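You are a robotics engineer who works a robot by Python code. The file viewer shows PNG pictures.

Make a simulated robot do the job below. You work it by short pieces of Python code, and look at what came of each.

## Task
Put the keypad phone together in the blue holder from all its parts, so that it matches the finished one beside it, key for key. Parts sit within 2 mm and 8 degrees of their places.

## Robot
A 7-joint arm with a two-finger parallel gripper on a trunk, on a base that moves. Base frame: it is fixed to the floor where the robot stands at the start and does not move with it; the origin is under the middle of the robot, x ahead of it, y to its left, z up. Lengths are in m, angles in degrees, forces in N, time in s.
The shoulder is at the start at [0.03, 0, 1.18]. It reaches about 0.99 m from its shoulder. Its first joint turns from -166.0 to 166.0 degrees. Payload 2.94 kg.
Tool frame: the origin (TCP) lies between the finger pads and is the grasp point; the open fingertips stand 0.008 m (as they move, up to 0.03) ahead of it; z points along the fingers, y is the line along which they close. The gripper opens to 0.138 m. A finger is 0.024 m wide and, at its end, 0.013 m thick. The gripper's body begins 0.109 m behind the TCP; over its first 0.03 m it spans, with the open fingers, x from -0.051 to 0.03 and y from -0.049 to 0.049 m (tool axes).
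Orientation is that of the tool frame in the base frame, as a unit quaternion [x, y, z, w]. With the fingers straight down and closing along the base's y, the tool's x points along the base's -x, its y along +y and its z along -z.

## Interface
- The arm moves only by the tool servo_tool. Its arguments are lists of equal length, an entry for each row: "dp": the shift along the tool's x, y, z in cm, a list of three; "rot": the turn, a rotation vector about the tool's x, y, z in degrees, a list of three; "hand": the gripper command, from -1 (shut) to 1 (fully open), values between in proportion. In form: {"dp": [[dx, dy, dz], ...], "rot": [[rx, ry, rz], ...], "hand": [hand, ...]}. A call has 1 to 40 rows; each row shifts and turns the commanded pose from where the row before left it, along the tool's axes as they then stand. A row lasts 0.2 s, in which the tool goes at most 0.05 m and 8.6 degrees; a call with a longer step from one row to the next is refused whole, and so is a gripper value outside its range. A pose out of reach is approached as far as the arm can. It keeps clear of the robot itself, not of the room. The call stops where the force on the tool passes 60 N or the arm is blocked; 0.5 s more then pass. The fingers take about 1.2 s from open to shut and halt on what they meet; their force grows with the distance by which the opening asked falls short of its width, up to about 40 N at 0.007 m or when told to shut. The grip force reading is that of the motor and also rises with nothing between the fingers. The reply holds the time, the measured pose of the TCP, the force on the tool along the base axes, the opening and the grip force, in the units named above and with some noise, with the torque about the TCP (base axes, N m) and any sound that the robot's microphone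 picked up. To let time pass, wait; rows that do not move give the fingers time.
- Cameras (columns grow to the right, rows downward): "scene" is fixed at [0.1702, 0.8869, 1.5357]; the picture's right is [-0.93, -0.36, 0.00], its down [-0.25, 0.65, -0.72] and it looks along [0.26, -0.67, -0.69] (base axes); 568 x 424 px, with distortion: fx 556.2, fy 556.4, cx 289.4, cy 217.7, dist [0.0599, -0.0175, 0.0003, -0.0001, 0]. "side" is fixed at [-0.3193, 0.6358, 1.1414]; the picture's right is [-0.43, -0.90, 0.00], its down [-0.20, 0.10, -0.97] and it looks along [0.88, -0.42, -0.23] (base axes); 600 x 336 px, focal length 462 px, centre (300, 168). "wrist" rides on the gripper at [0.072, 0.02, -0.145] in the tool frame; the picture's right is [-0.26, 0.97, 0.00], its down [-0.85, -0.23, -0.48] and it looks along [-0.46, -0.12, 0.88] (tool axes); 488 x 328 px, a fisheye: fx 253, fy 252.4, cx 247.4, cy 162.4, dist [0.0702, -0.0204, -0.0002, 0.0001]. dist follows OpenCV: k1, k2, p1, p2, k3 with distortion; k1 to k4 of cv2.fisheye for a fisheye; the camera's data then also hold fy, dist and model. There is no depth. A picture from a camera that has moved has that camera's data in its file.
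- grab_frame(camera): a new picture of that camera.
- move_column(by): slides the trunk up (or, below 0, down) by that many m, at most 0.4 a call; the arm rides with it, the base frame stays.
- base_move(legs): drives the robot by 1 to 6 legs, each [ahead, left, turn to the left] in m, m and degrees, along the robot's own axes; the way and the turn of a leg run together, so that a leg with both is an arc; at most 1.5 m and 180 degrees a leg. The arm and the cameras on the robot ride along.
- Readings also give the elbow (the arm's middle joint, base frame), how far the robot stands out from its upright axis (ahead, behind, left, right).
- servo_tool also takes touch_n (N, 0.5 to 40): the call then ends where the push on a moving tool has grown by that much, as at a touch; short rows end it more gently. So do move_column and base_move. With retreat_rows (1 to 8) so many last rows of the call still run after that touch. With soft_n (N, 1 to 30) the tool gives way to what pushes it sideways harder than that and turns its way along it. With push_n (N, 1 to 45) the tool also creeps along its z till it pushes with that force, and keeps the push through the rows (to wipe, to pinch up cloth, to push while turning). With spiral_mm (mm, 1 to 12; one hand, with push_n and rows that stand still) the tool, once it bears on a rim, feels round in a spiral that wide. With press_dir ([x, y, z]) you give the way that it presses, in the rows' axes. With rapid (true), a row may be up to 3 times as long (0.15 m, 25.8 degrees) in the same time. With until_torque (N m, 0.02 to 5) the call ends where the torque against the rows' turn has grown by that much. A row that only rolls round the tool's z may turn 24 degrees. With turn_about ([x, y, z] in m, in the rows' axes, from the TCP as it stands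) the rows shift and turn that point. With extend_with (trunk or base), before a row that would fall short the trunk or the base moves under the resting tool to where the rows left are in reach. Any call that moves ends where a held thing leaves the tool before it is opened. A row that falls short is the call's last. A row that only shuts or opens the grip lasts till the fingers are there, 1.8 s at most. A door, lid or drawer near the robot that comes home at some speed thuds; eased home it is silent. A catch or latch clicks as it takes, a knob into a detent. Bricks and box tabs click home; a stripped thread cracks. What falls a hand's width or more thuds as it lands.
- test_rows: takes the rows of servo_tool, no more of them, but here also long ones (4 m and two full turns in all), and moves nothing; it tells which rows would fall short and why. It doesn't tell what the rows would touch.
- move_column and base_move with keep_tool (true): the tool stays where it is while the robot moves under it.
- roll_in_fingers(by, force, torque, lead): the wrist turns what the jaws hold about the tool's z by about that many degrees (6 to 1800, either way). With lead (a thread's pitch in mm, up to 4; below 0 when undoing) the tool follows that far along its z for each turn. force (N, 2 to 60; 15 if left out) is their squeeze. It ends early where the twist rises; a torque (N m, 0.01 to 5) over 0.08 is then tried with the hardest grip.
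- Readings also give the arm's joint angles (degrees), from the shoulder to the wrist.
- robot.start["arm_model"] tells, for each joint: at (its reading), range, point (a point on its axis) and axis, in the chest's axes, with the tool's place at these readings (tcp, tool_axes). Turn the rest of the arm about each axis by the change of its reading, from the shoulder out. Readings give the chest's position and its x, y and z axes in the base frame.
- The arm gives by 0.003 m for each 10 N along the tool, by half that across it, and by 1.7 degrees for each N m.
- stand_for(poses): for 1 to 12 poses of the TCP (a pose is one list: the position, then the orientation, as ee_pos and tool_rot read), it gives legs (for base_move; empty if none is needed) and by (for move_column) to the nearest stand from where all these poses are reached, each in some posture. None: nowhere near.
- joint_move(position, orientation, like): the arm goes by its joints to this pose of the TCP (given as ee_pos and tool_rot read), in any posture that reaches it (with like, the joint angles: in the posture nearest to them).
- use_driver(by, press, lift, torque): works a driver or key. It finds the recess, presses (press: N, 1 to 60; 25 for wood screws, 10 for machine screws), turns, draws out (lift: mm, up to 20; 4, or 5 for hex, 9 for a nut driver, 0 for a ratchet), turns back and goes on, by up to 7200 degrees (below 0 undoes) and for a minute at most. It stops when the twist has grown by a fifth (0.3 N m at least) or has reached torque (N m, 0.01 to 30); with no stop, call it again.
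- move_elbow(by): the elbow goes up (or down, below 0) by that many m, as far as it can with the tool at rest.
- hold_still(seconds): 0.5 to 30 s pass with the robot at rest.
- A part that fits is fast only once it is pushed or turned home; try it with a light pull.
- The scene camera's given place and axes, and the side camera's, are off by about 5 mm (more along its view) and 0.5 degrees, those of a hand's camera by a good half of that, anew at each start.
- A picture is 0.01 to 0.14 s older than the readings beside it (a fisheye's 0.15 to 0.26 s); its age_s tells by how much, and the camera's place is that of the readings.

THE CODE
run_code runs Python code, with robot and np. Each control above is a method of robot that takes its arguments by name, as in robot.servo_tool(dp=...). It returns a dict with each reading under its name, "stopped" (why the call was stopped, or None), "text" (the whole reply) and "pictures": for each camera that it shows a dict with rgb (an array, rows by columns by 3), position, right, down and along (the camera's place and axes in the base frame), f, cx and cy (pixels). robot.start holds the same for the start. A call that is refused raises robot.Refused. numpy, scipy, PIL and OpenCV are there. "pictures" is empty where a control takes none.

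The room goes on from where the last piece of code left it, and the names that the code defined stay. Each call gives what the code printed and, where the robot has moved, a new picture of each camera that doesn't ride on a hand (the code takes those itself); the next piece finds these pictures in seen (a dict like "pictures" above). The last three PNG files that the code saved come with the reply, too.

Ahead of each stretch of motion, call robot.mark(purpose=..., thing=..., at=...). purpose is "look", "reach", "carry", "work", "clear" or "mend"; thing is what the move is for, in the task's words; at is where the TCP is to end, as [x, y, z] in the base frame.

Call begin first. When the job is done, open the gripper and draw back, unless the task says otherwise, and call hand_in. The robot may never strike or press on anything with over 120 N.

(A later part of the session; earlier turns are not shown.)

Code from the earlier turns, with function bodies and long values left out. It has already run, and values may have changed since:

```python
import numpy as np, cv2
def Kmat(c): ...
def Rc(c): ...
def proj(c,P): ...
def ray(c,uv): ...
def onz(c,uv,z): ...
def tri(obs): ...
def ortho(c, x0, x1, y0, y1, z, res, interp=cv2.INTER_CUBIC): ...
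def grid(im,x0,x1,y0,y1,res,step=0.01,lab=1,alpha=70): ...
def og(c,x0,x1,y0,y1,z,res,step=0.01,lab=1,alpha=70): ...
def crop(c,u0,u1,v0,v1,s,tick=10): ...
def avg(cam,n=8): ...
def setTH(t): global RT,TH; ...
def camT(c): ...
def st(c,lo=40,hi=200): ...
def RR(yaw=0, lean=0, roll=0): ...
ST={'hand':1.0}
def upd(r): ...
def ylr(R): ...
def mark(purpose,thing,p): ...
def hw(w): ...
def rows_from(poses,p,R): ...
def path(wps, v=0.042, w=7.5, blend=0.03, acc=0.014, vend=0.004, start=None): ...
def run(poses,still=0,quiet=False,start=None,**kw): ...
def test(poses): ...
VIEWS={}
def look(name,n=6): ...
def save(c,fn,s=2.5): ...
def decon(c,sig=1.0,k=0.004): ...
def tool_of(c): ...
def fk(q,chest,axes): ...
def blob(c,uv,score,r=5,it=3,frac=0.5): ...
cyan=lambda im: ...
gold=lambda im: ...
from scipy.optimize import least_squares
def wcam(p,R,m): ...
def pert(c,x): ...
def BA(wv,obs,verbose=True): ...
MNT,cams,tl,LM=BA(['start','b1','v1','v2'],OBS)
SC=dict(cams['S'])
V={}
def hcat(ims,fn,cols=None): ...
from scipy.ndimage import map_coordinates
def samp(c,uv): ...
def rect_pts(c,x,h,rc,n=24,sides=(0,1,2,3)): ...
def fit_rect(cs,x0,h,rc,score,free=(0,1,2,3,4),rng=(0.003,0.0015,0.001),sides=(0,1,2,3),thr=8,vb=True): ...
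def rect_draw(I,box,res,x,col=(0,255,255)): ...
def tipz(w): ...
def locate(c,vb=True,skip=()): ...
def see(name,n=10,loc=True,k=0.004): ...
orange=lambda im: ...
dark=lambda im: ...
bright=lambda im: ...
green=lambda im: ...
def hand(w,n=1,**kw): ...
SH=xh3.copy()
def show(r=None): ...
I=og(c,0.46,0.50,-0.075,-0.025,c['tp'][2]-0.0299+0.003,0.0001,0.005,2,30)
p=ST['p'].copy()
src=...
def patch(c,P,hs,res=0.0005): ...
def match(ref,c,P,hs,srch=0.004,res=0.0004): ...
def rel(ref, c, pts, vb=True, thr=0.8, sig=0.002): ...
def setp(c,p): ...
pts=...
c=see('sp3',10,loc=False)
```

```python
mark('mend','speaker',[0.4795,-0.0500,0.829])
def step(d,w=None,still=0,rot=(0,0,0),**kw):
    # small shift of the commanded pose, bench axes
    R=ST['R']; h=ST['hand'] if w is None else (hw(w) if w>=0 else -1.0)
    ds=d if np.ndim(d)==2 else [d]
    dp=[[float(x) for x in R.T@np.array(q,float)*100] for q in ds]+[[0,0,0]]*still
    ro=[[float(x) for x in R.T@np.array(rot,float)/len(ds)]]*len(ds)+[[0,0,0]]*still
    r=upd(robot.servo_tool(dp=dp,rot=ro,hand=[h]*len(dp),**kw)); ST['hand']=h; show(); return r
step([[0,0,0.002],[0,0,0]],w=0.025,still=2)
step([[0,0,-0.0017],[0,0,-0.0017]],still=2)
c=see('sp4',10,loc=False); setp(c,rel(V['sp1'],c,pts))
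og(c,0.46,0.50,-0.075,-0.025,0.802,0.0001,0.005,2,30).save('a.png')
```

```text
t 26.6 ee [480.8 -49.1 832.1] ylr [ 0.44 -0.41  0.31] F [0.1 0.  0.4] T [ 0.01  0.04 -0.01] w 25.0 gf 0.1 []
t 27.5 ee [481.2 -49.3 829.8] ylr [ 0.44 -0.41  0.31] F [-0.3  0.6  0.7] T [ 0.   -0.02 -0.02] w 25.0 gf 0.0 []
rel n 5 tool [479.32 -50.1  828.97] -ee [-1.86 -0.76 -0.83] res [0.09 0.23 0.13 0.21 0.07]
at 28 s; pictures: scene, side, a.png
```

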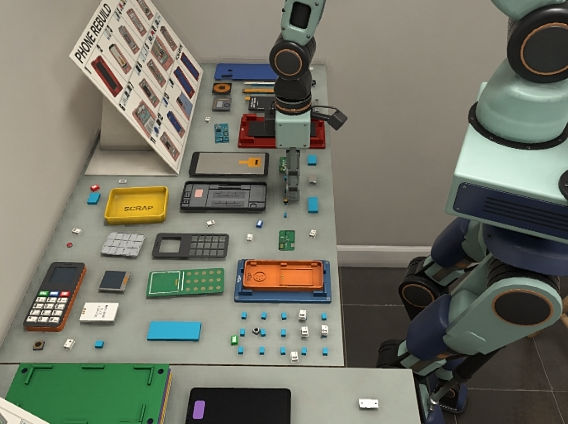

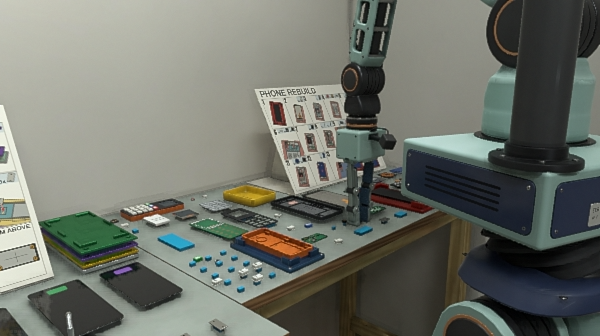

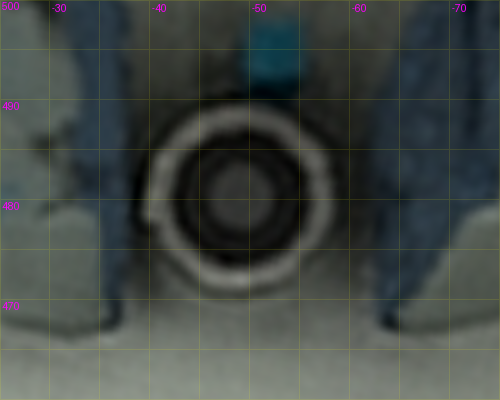

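```python
step([0.0004,0.0011,-0.0004])
hand(0.0145); step([0,0,0],still=1)
c=see('sp5',10,loc=False); setp(c,rel(V['sp1'],c,pts))
og(c,0.46,0.50,-0.075,-0.025,0.802,0.0001,0.005,2,30).save('a.png')
```

```text
t 27.9 ee [481.3 -49.2 829.7] ylr [ 0.33 -0.43  0.2 ] F [-2.2 -0.9  4.6] T [-0.09  0.04 -0.05] w 25.7 gf 0.8 []
t 29.0 ee [480.8 -49.1 828.3] ylr [ 0.33 -0.45  0.08] F [-0.5 -0.3  1.3] T [0.   0.01 0.01] w 18.1 gf 15.2 []
t 29.5 ee [480.7 -49.  828.3] ylr [ 0.33 -0.45  0.08] F [ 0.2  0.1 -0.1] T [-0.01  0.   -0.03] w 18.1 gf 15.1 []
rel n 5 tool [479.75 -48.78 828.3 ] -ee [-0.9   0.25  0.  ] res [0.09 0.08 0.04 0.07 0.  ]
at 30 s; pictures: scene, side, a.png
```

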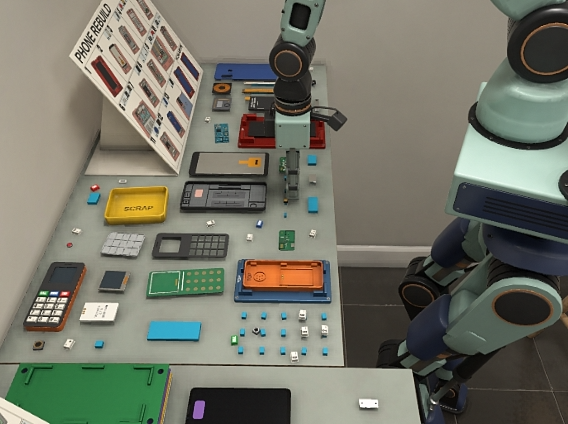

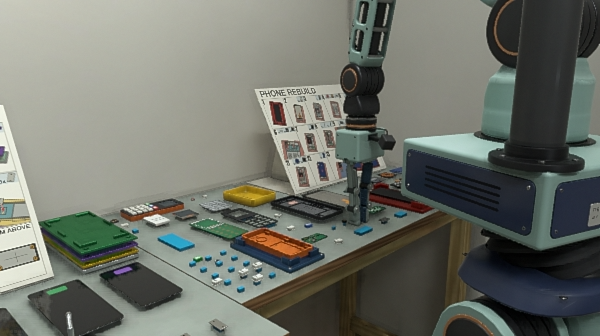

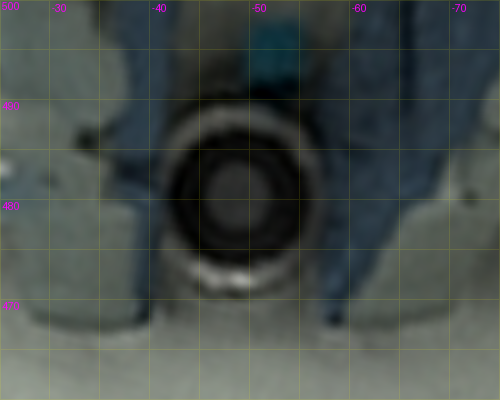

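```python
ST['p']=V['sp5']['tp']+np.array([0.001,0.0007,0.001]); ST['R']=V['sp5']['tR']
tg=np.array([0.5335,0.179,0.8485])
mark('carry','speaker',tg-[0,0,0.006])
run(path([(ST['p']+[0,0,0.05],),(tg+[0,0,0.03],RR(0.3)),(tg,)],blend=0.025),still=1)
c=see('sp6',12); save(c,'a.png')
SH2=fit_rect([c],SH,0.0127,0.007,orange,free=(0,1,2,5))
zt=c['tp'][2]-tipz(0.018)
hcat([og(c,0.51,0.56,0.15,0.21,z,0.0001,0.005,2,30) for z in (zt+0.003,0.8125)],'b.png')
```

```text
t 32.1 ee [534.7 178.9 849.9] ylr [ 0.33 -0.05  0.36] F [ 0.6 -0.5 -1. ] T [ 0.02 -0.02 -0.02] w 18.1 gf 15.0 []
locate n 9 tool [535.37 178.11 851.67] -ee [ 0.65 -0.81  1.77] ylr [ 0.23 -0.06  0.35] medres 0.06
rect u 493.99 v 179.11 yaw 0.42 L 131.91 W 58.19 z 821.14 [[(10, -0.01), (18, -0.0), (0, None), (20, -0.0)]]
at 32 s; pictures: scene, side, a.png, b.png
```

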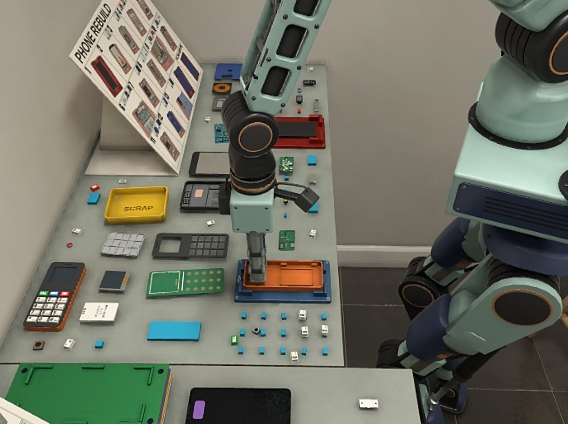

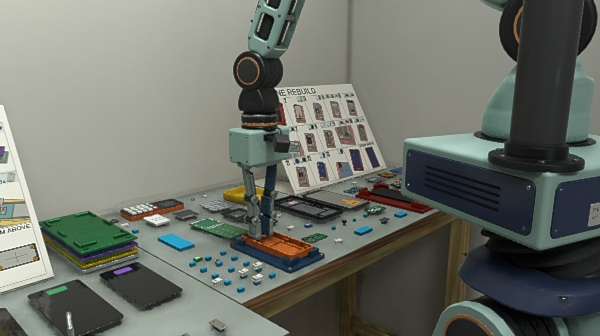

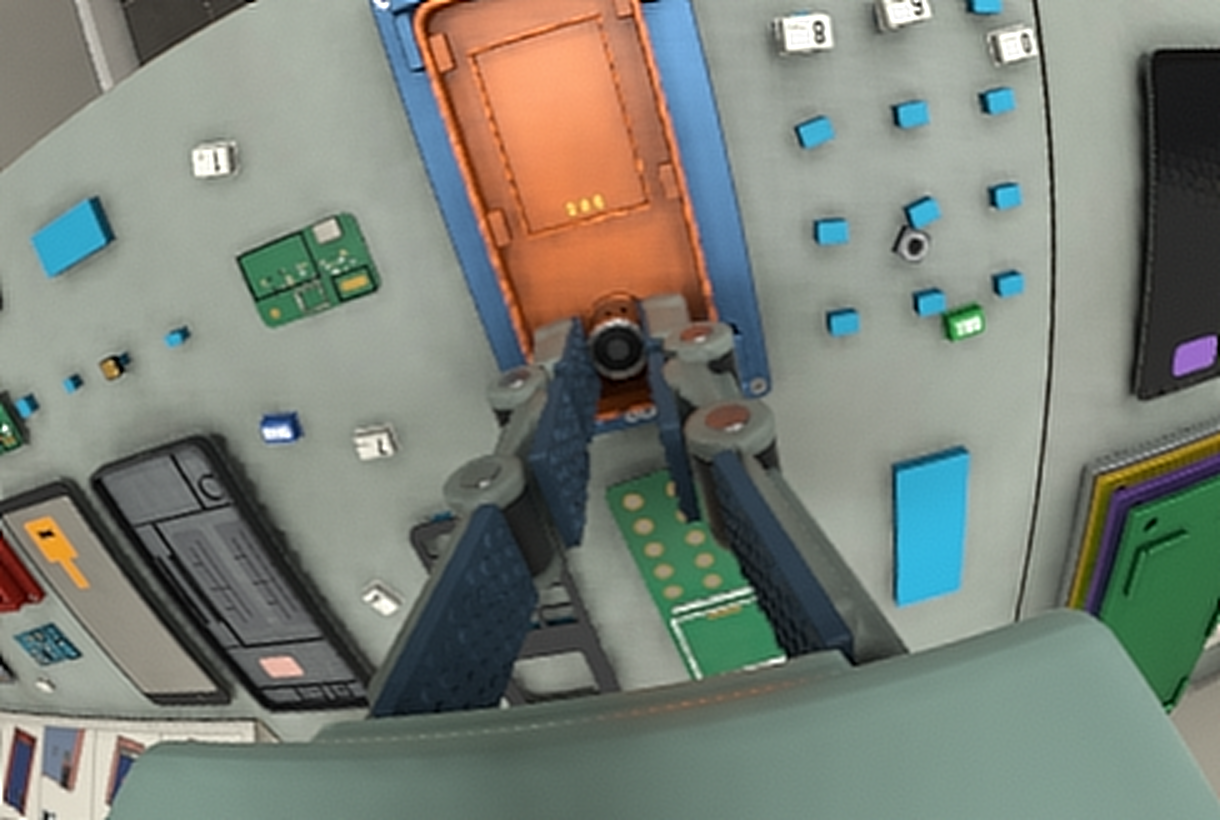

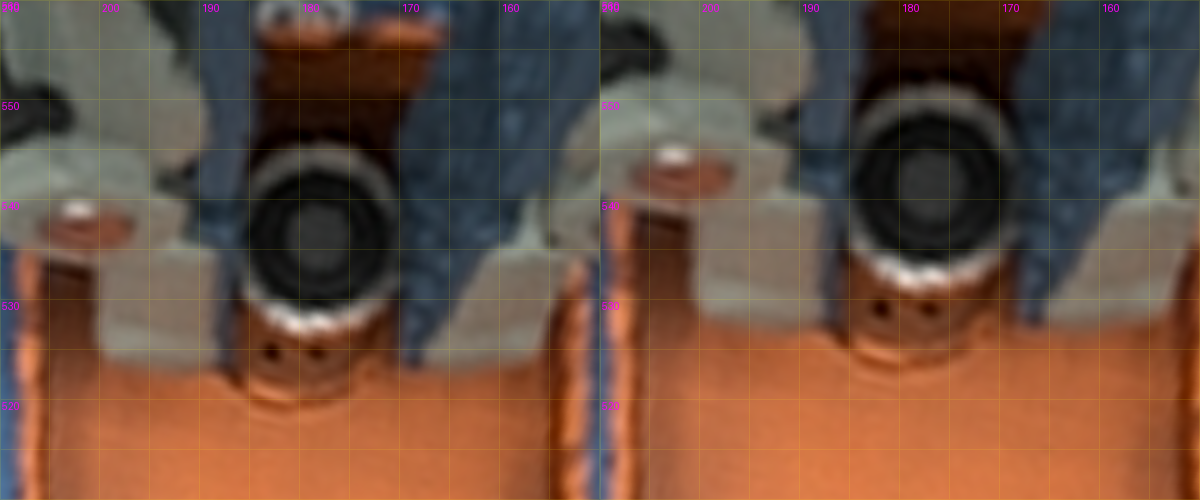

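```python
step([[-0.0012,0.0007,-0.002],[-0.0007,0.0004,-0.003]])
step([[0,0,-0.001]]*8,touch_n=2)
c=see('sp7',12)
SH2=fit_rect([c],SH,0.0127,0.007,orange,free=(0,1,2,5))
zt=c['tp'][2]-tipz(0.018)
hcat([og(c,0.515,0.555,0.155,0.205,z,0.00007,0.005,1,30) for z in (zt+0.003,)]+[og(V['sh5'],0.515,0.555,0.155,0.205,0.8125,0.00007,0.005,1,30)],'b.png')
```

```text
t 32.7 ee [532.8 179.3 846.3] ylr [0.33 0.06 0.34] F [0.2 0.2 1.8] T [-0.02 -0.02  0.01] w 18.1 gf 14.9 []
t 33.7 ee [532.5 179.4 846.2] ylr [ 0.33 -0.07  0.25] F [0.1 0.4 0.1] T [-0.01  0.01  0.  ] w 18.1 gf 15.1 ['stopped in row 2: the force on the tool changed by as much as was asked; the commanded pose now lies on the ro']
locate n 9 tool [533.21 178.2  844.1 ] -ee [ 0.75 -1.24 -2.1 ] ylr [ 0.33 -0.02  0.23] medres 0.04
rect u 494.17 v 178.96 yaw 0.43 L 131.91 W 58.19 z 821.60 [[(10, -0.02), (17, -0.01), (0, None), (19, -0.02)]]
at 34 s; pictures: scene, side, b.png
```

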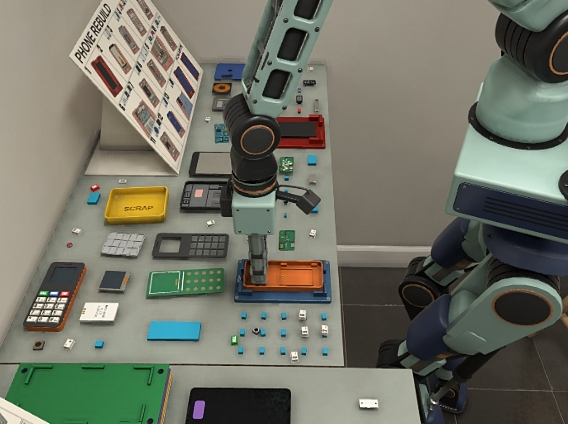

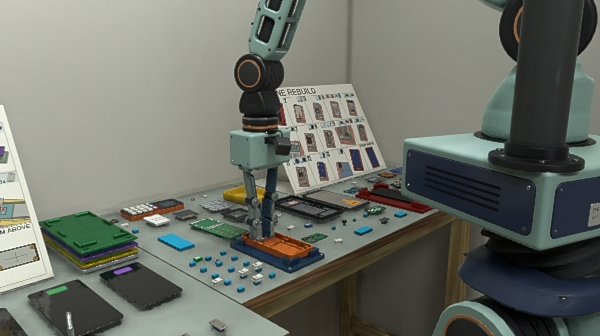

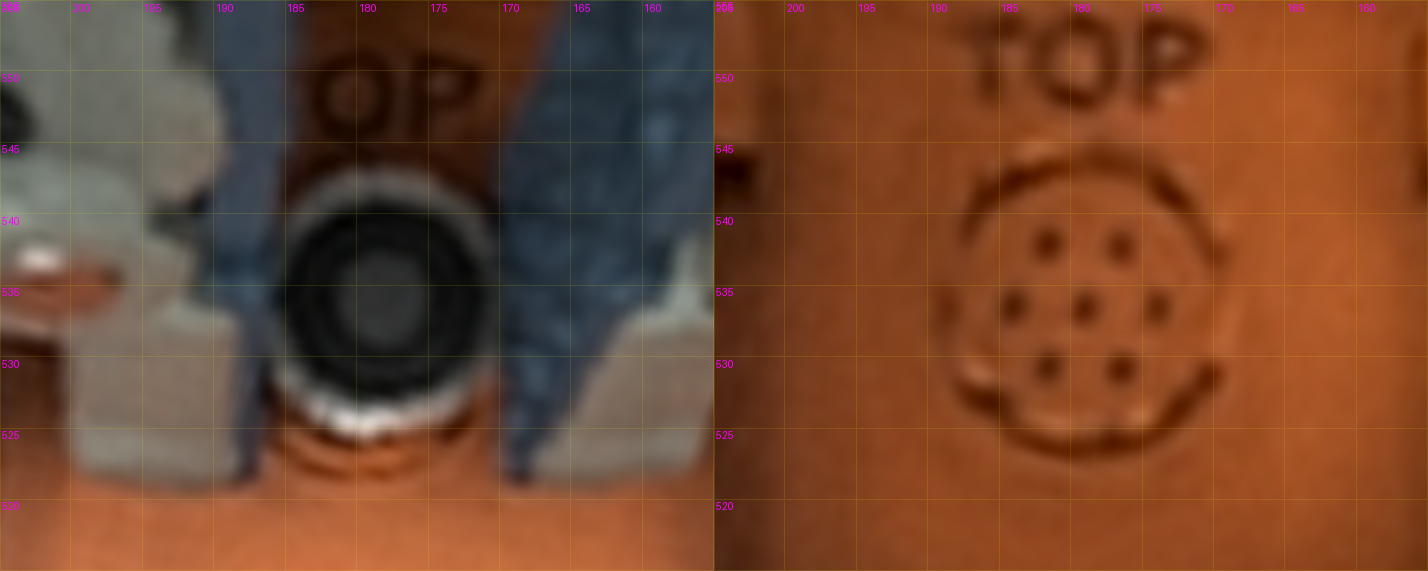

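```python
step([[0,0.0005,0.0006],[0,0.0006,0],[0,0,-0.0008]],still=3)
c=see('sp8',12)
SH2=fit_rect([c],SH,0.0127,0.007,orange,free=(0,1,2,5))
zt=c['tp'][2]-tipz(0.018)
hcat([og(c,0.515,0.555,0.155,0.205,z,0.00007,0.005,1,30) for z in (zt+0.003,zt)],'b.png')
```

```text
t 34.9 ee [532.6 180.7 844.4] ylr [0.33 0.06 0.34] F [ 0.4  0.2 -0.1] T [-0.01 -0.02  0.01] w 18.1 gf 15.0 []
locate n 9 tool [533.04 179.08 843.89] -ee [ 0.45 -1.59 -0.51] ylr [ 0.25 -0.03  0.34] medres 0.06
rect u 493.93 v 178.96 yaw 0.33 L 131.91 W 58.19 z 821.60 [[(11, -0.06), (17, -0.02), (0, None), (19, 0.01)]]
at 35 s; pictures: scene, side, b.png
```

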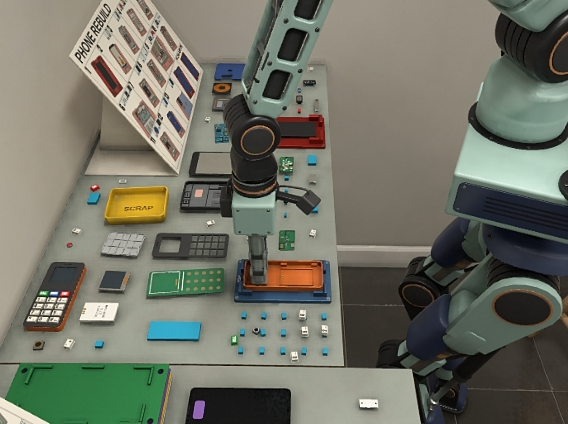

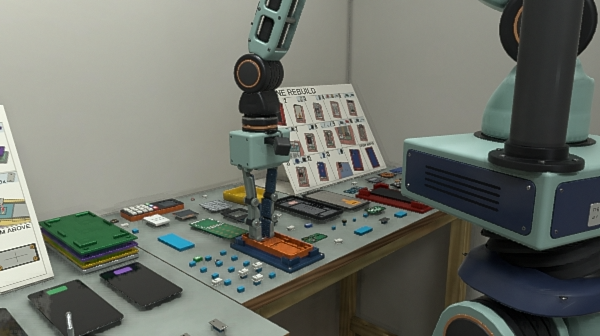

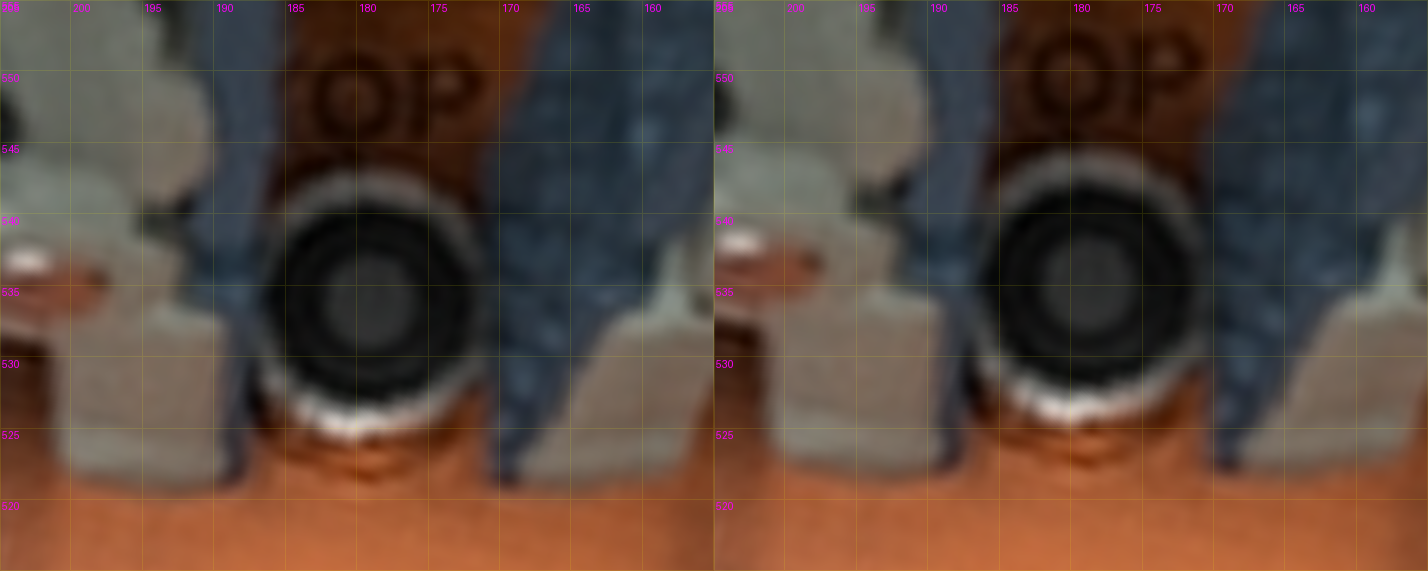

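```python
step([[0,0,-0.0007]]*6,touch_n=2)
mark('clear','speaker',ST['p']+[0,0,0.008])
hand(0.020)
step([[0,0,0.003],[0,0,0.005]],still=3)
c=see('sp9',12)
hcat([og(c,0.515,0.555,0.155,0.205,z,0.00007,0.005,1,30) for z in (0.8145,)],'b.png')
```

```text
t 35.9 ee [532.6 180.9 844.3] ylr [0.33 0.06 0.34] F [-0.7  0.8  0.6] T [-0.02  0.02  0.02] w 18.1 gf 14.7 ['stopped in row 2: the force on the tool changed by as much as was asked; the commanded pose now lies on the ro']
t 36.4 ee [532.6 180.9 844.3] ylr [ 0.33 -0.07  0.25] F [0.2 0.1 0.6] T [0.01 0.01 0.01] w 19.9 gf 0.1 []
t 37.5 ee [530.1 181.3 852.5] ylr [0.33 0.06 0.34] F [0.  0.1 0.1] T [-0.02  0.01  0.01] w 19.9 gf 0.1 []
locate n 9 tool [532.67 179.97 851.89] -ee [ 2.62 -1.33 -0.61] ylr [0.31 0.01 0.35] medres 0.04
at 38 s; pictures: scene, side, b.png
```

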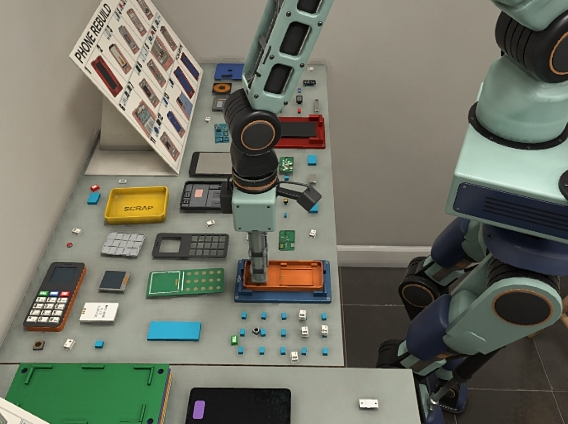

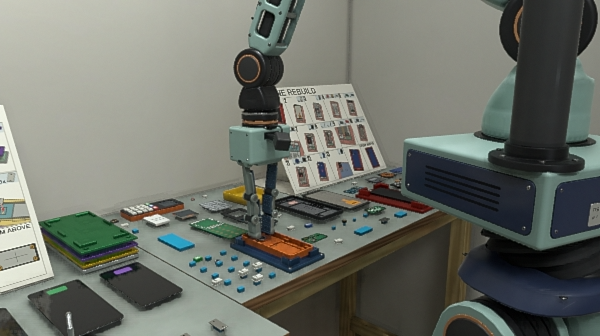

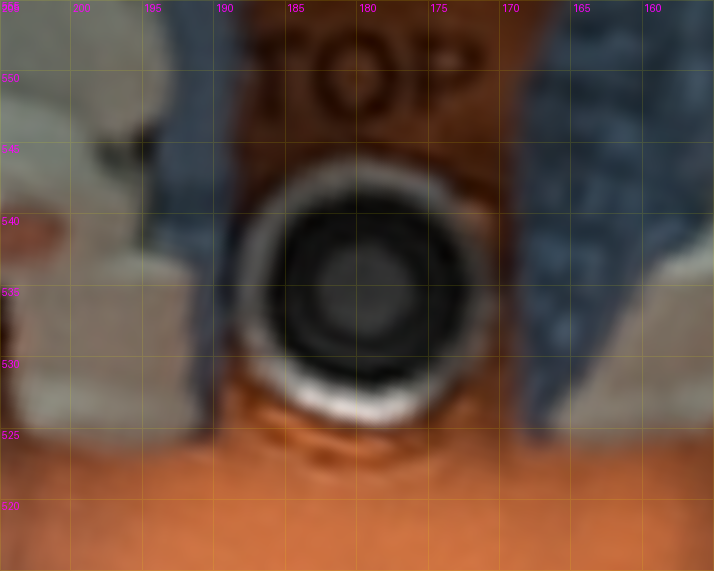

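```python
mark('work','speaker',[0.534,0.1793,0.843])
step([[0.0008,-0.0005,0],[0.0004,-0.0002,-0.002]],w=0.002,still=1)
r=step([[0,0,-0.0012]]*10,touch_n=12)
c=see('sp10',6)
step([[0,0,0.006],[0,0,0.014],[0,0,0.010]],w=0.03,still=3)
c=see('sp11',12)
hcat([og(c,0.515,0.555,0.155,0.205,z,0.00007,0.005,1,30) for z in (0.8145,)],'b.png')
```

```text
t 38.7 ee [532.8 180.8 850.2] ylr [0.33 0.06 0.34] F [ 0.3  0.7 -0.3] T [-0.01 -0.01 -0.01] w 0.0 gf 31.7 []
t 41.5 ee [532.5 180.2 844.6] ylr [0.33 0.06 0.34] F [ 0.5 -0.1  0.6] T [ 0.04 -0.   -0.02] w 0.0 gf 34.3 ['stopped in row 10: the force on the tool changed by as much as was asked; the commanded pose now lies on the r']
locate n 9 tool [534.45 178.96 843.2 ] -ee [ 1.94 -1.2  -1.4 ] ylr [ 0.36 -0.05  0.27] medres 0.03
t 42.7 ee [531.7 179.6 873.6] ylr [0.33 0.06 0.34] F [-0.1  0.2  0.2] T [-0.02 -0.   -0.01] w 29.9 gf 0.1 []
locate n 9 tool [533.65 179.13 872.58] -ee [ 1.98 -0.5  -1.02] ylr [ 0.39 -0.04  0.25] medres 0.04
at 43 s; pictures: scene, side, b.png
```

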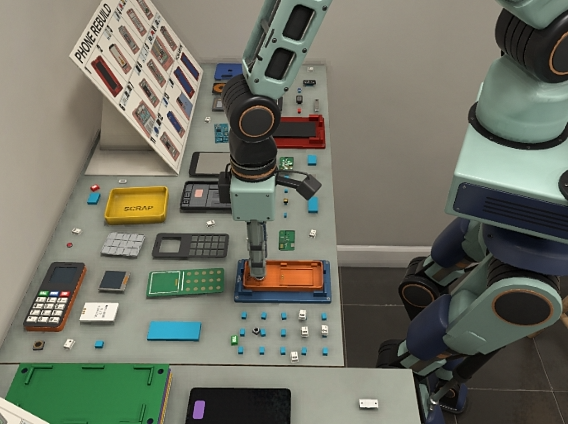

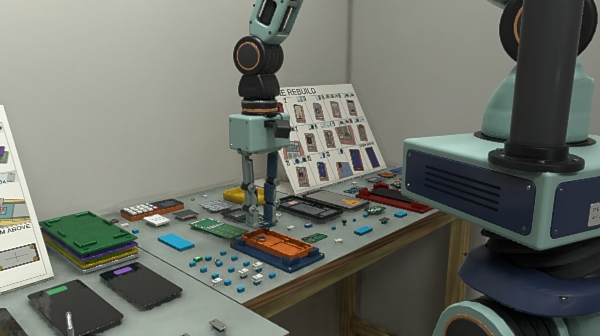

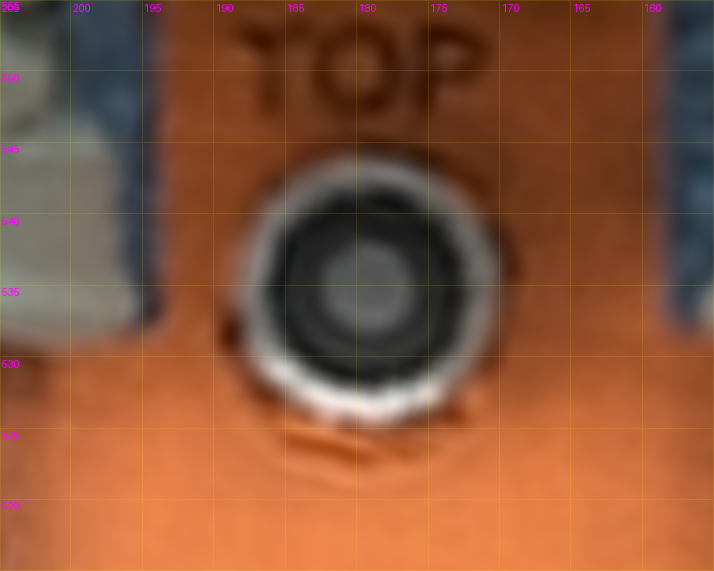

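```python
SC2=dict(SC,rgb=avg('scene',8)['rgb'])
setp(V['sh1'],V['sh1']['tp']+np.array([0.00108,-0.00213,0.00114])); setp(V['sh0'],V['sh0']['tp']+np.array([0.00108,-0.00213,0.00114]))
hcat([og(c,0.73,0.91,0.04,0.33,0.808,0.00022,0.01,1,40) for c in (SC,V['v2'])],'a.png',1)
xb=fit_rect([SC,V['v2'],V['sh0']],[0.783,0.251,0,0.053,0.034,0.8085],0.0,0.003,bright,free=range(6))
```

```text
rect u 784.26 v 254.71 yaw 0.12 L 53.62 W 34.35 z 810.12 [[(24, -0.09), (24, -0.16), (24, -0.05), (24, -0.18)], [(24, 0.01), (24, -0.08), (24, 0.26), (24, 0.29)], [(23, 0.05), (24, 0.23), (24, -0.11), (24, 0.0)]]
at 43 s; pictures: a.png
```

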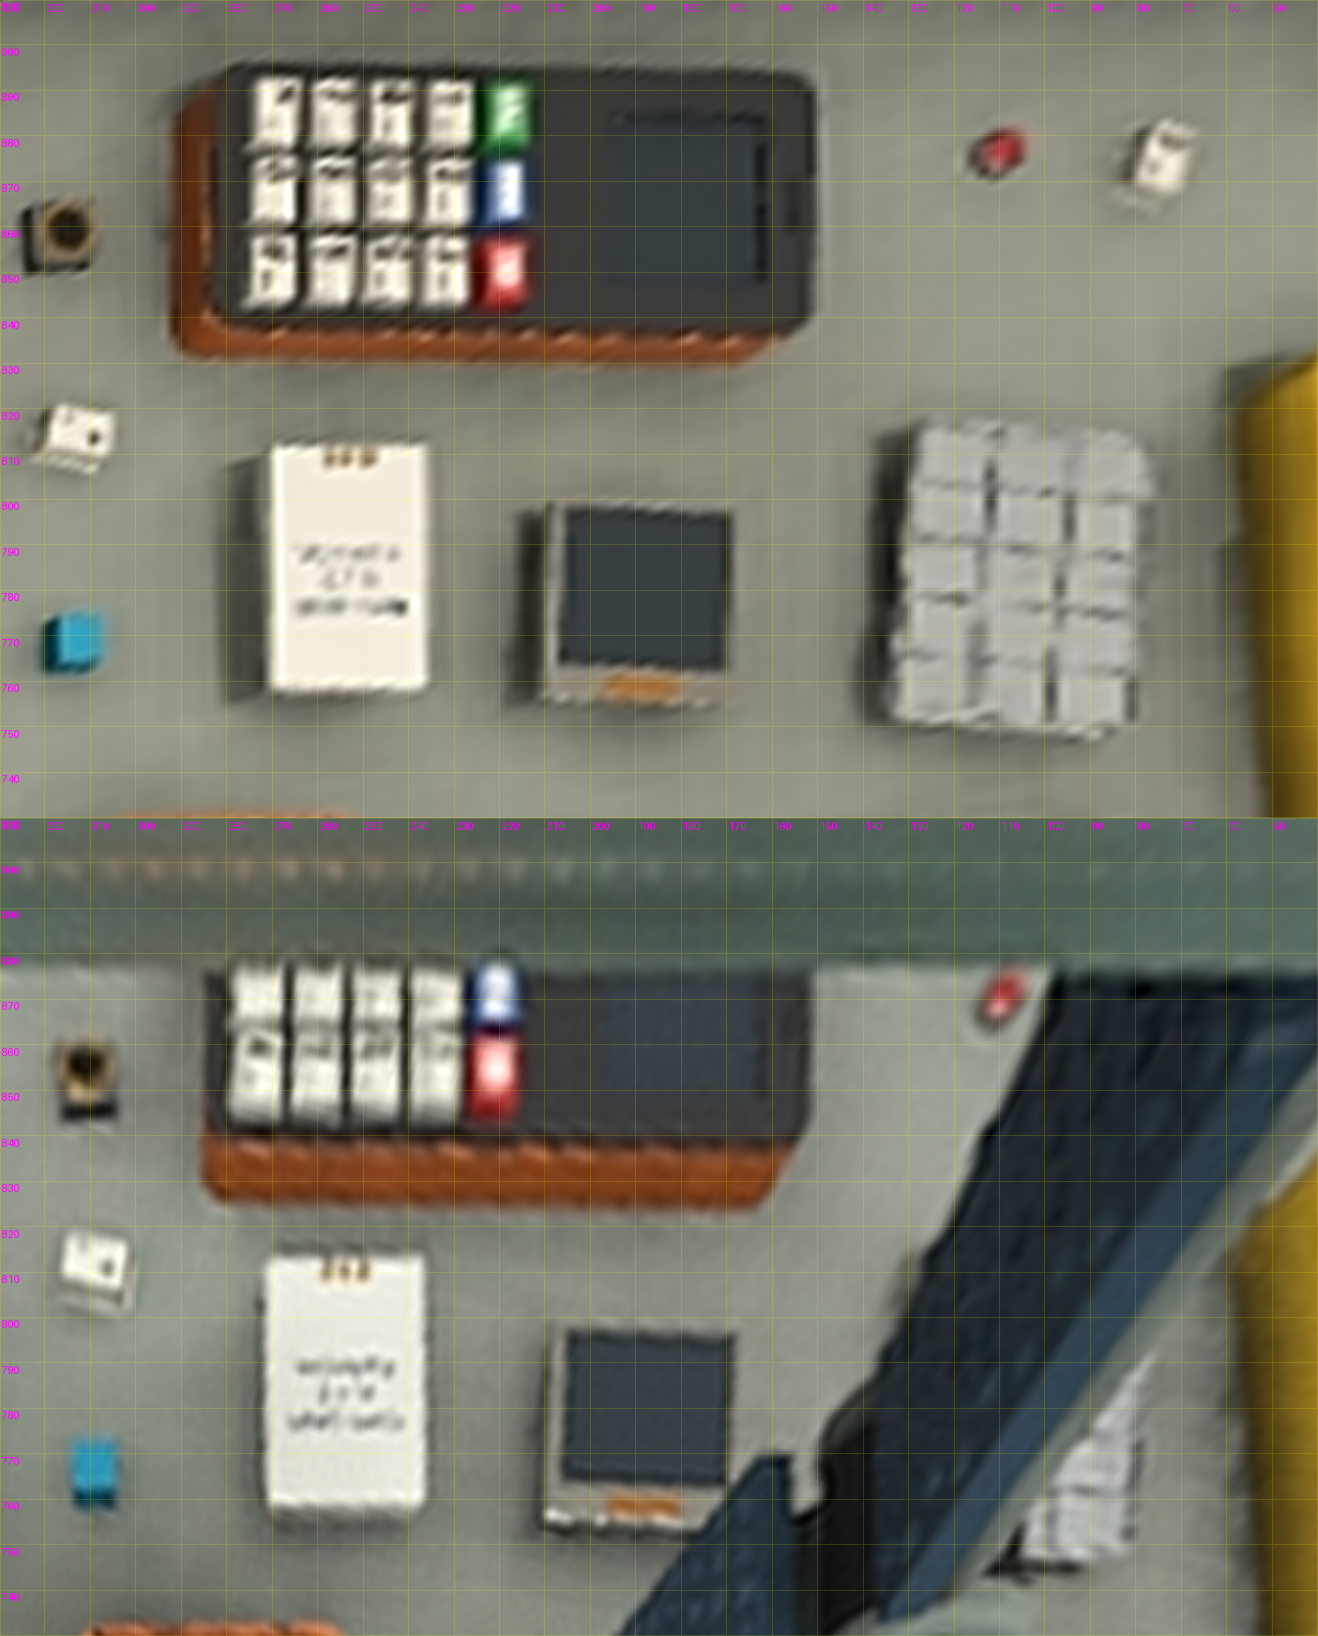

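```python
mark('reach','battery',[0.7845,0.2545,0.836])
ps=path([([0.60,0.185,0.885],RR(-30),hw(0.062)),([0.7845,0.212,0.860],RR(-90))],blend=0.05)
t=test(ps); print(len(ps),t)
if 'every row' in t:
    run(ps,still=3); print(ST['r']['joint angles'],ST['r']['trunk travel left (down, up)'])
    c=see('ph0',40,loc=False,k=0.002); save(c,'a.png')
    I=og(c,0.825,0.905,0.20,0.29,0.8185,0.00008,0.01,1,0); I.rotate(90,expand=True).save('b.png')
```

```text
16 every row is in reach
t 46.6 ee [783.3 211.5 859.7] ylr [-9.02e+01  1.60e-01 -3.00e-02] F [ 0.1  0.1 -0.2] T [0.02 0.   0.02] w 61.7 gf 0.1 []
[-43.8, 72.8, -22.4, 46.3, 23.7, 64.2, 95.8] [-0.401, 0.053]
at 47 s; pictures: scene, side, a.png, b.png
```

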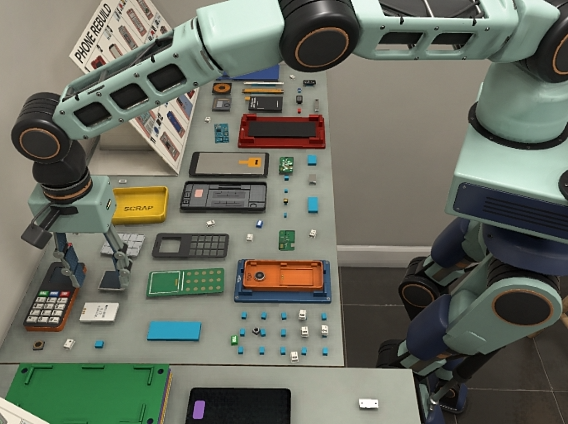

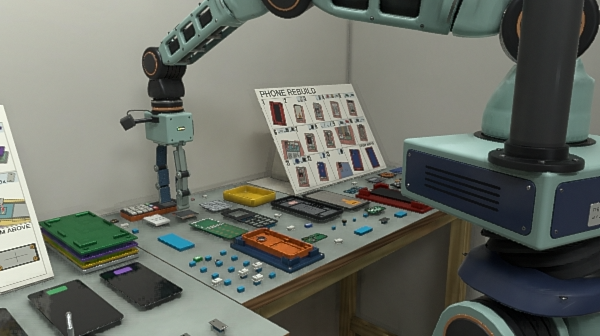

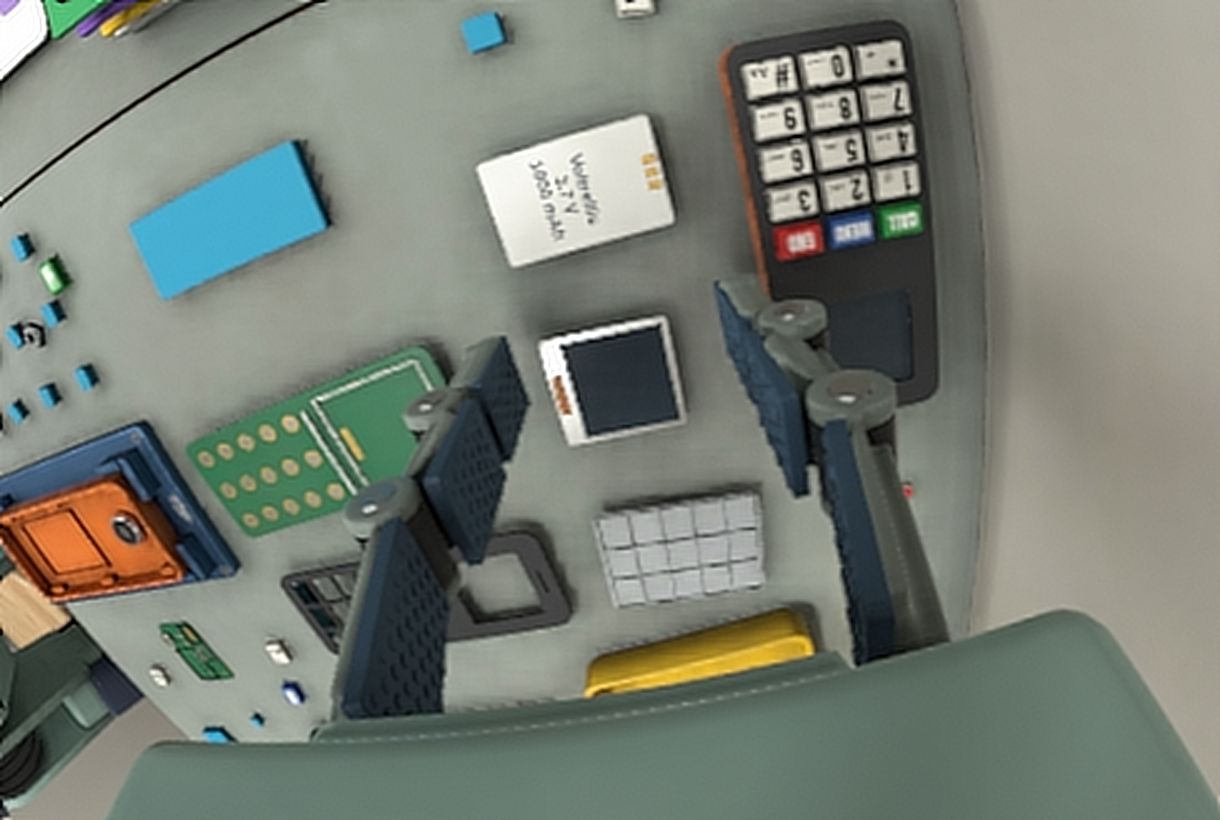

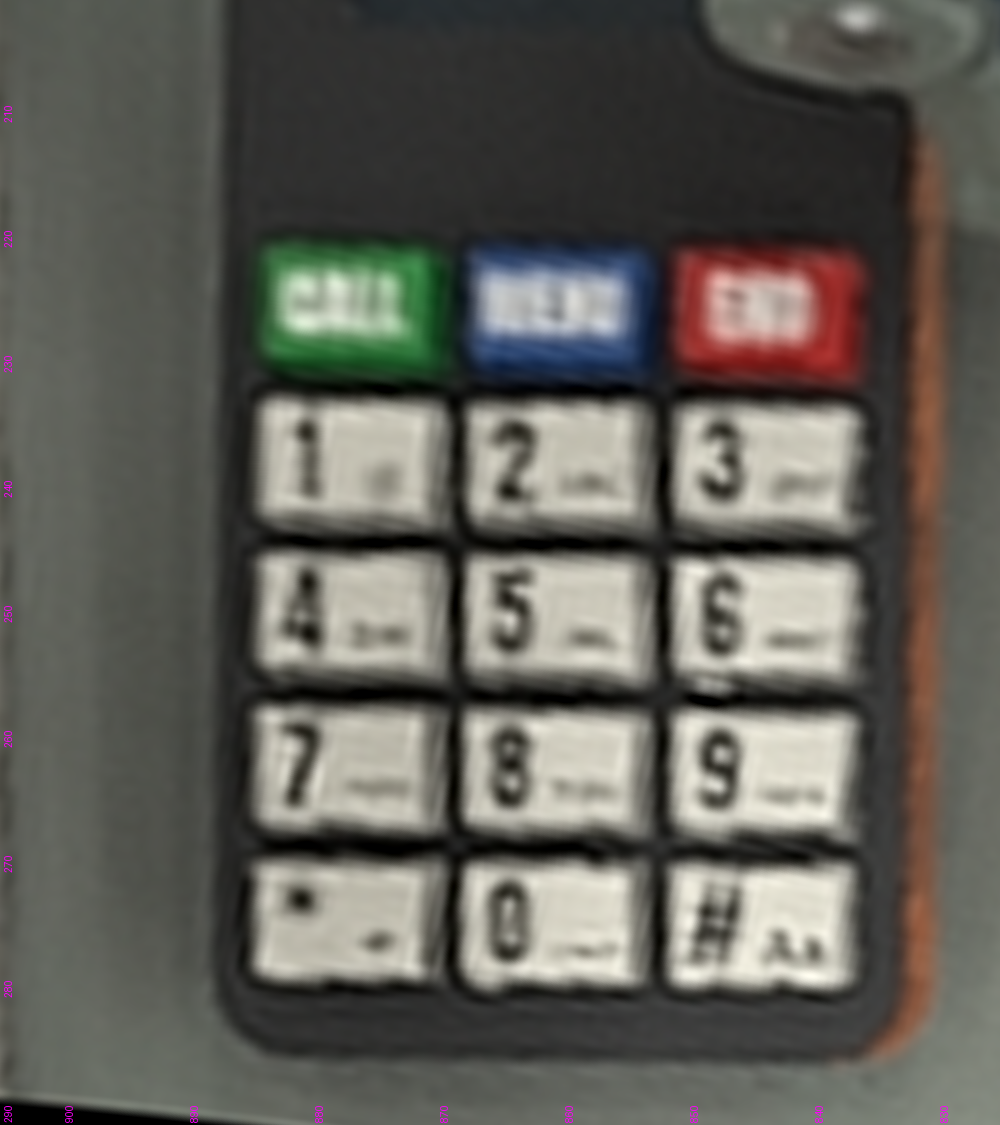

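```python
c=V['ph0']
def locate2(c,names,vb=True):
    R=c['tR']; p0=c['ee']; p=c['tp'].copy()
    for it in range(2):
        cc=wcam(p,R,MNT); ob=[]; raw=dict(rgb=c['raw'])
        for n in names:
            P=LM[n]; uv=proj(cc,P)[0]; dist=np.linalg.norm(P-cc['position'])
            b=blob(raw,uv,cyan if n.startswith('ped') else gold,r=int(np.ceil(253*(0.0075 if n.startswith('ped') else 0.0035)/dist))+1)
            if b is None or not np.isfinite(b).all() or np.linalg.norm(b-uv)>(5 if it==0 else 1.2): continue
            ob.append((n,P,b))
        f=lambda q: np.r_[(proj(wcam(q,R,MNT),[o[1] for o in ob])-np.array([o[2] for o in ob])).ravel()/0.15,(q-p0)/0.0012]
        p=least_squares(f,p,loss='cauchy',x_scale=0.001).x
    if vb: print('locate2 n',len(ob),'tool',(p*1000).round(2),'-ee',((p-p0)*1000).round(2),'medres',np.median(np.abs(f(p)[:-3])*0.15).round(2))
    return p
p=locate2(c,[n for n in LM if n.startswith('dot')]+['pedS','ped02','ped12','ped01']); setp(c,p); ST['p']=p
xb=fit_rect([c],xb,0.0,0.003,bright)
xb=fit_rect([c,SC,V['v2']],xb,0.0,0.003,bright,free=range(6))
hcat([og(c,0.735,0.825,0.065,0.225,0.807,0.00012,0.01,1,20)],'a.png')
hcat([og(c,0.74,0.83,0.22,0.33,xb[5],0.00012,0.01,1,30)],'b.png')
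```

```text
locate2 n 19 tool [785.88 212.07 859.54] -ee [ 2.61  0.55 -0.16] medres 0.09
rect u 784.65 v 254.78 yaw 0.50 L 53.23 W 34.16 z 810.12 [[(24, 0.01), (24, 0.0), (24, -0.0), (24, 0.0)]]
rect u 784.54 v 254.58 yaw 0.19 L 53.58 W 34.30 z 809.70 [[(24, -0.06), (24, 0.13), (24, -0.17), (24, -0.16)], [(24, -0.16), (24, -0.28), (24, 0.06), (24, -0.01)], [(24, 0.13), (24, 0.02), (23, 0.2), (24, 0.3)]]
at 47 s; pictures: a.png, b.png
```

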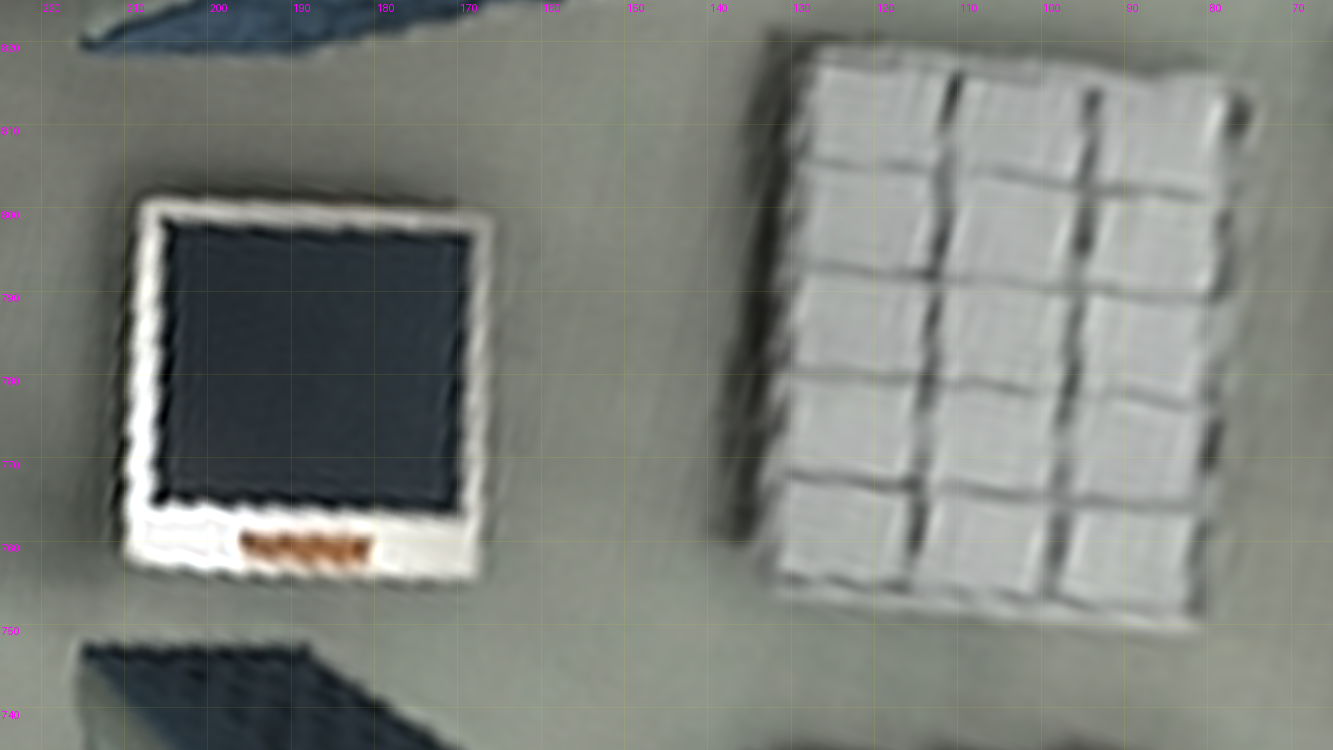

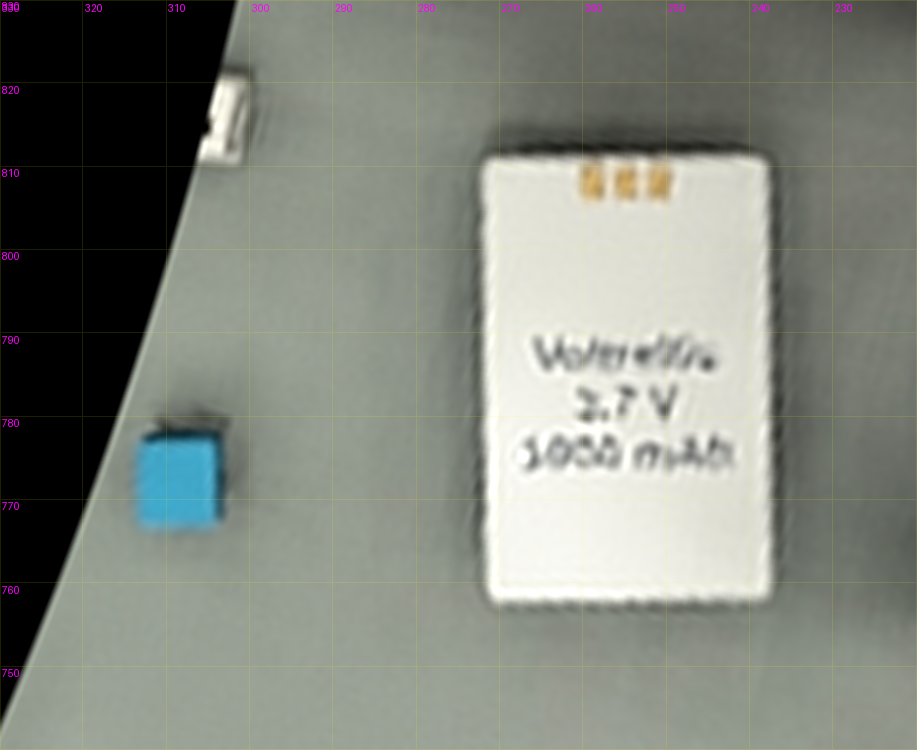

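```python
g=np.array([0.7846,0.2547,0.8357])
run(path([(g+[0,0,0.018],RR(-89.6)),(g,)],v=0.03,blend=0.012),still=3)
c=see('ba0',10,loc=False); xq=fit_rect([c],xb,0.0,0.003,bright,free=(0,1,2,5)); 
print('battery - tool',(np.array([xq[0],xq[1],xq[5]])-c['tp'])*1000, xq[2]-ylr(c['tR'])[0]); save(c,'a.png')
```

```text
t 48.1 ee [782.5 255.2 837.1] ylr [-89.78  -0.48   0.09] F [-0.1  0.3 -0.1] T [0.01 0.03 0.  ] w 61.7 gf 0.1 []
rect u 782.15 v 254.48 yaw 0.50 L 53.58 W 34.30 z 809.50 [[(24, -0.04), (24, 0.07), (24, -0.03), (24, 0.03)]]
battery - tool [ -0.3120529   -0.75665485 -27.60238067] 90.21833271410328
at 48 s; pictures: scene, side, a.png
```

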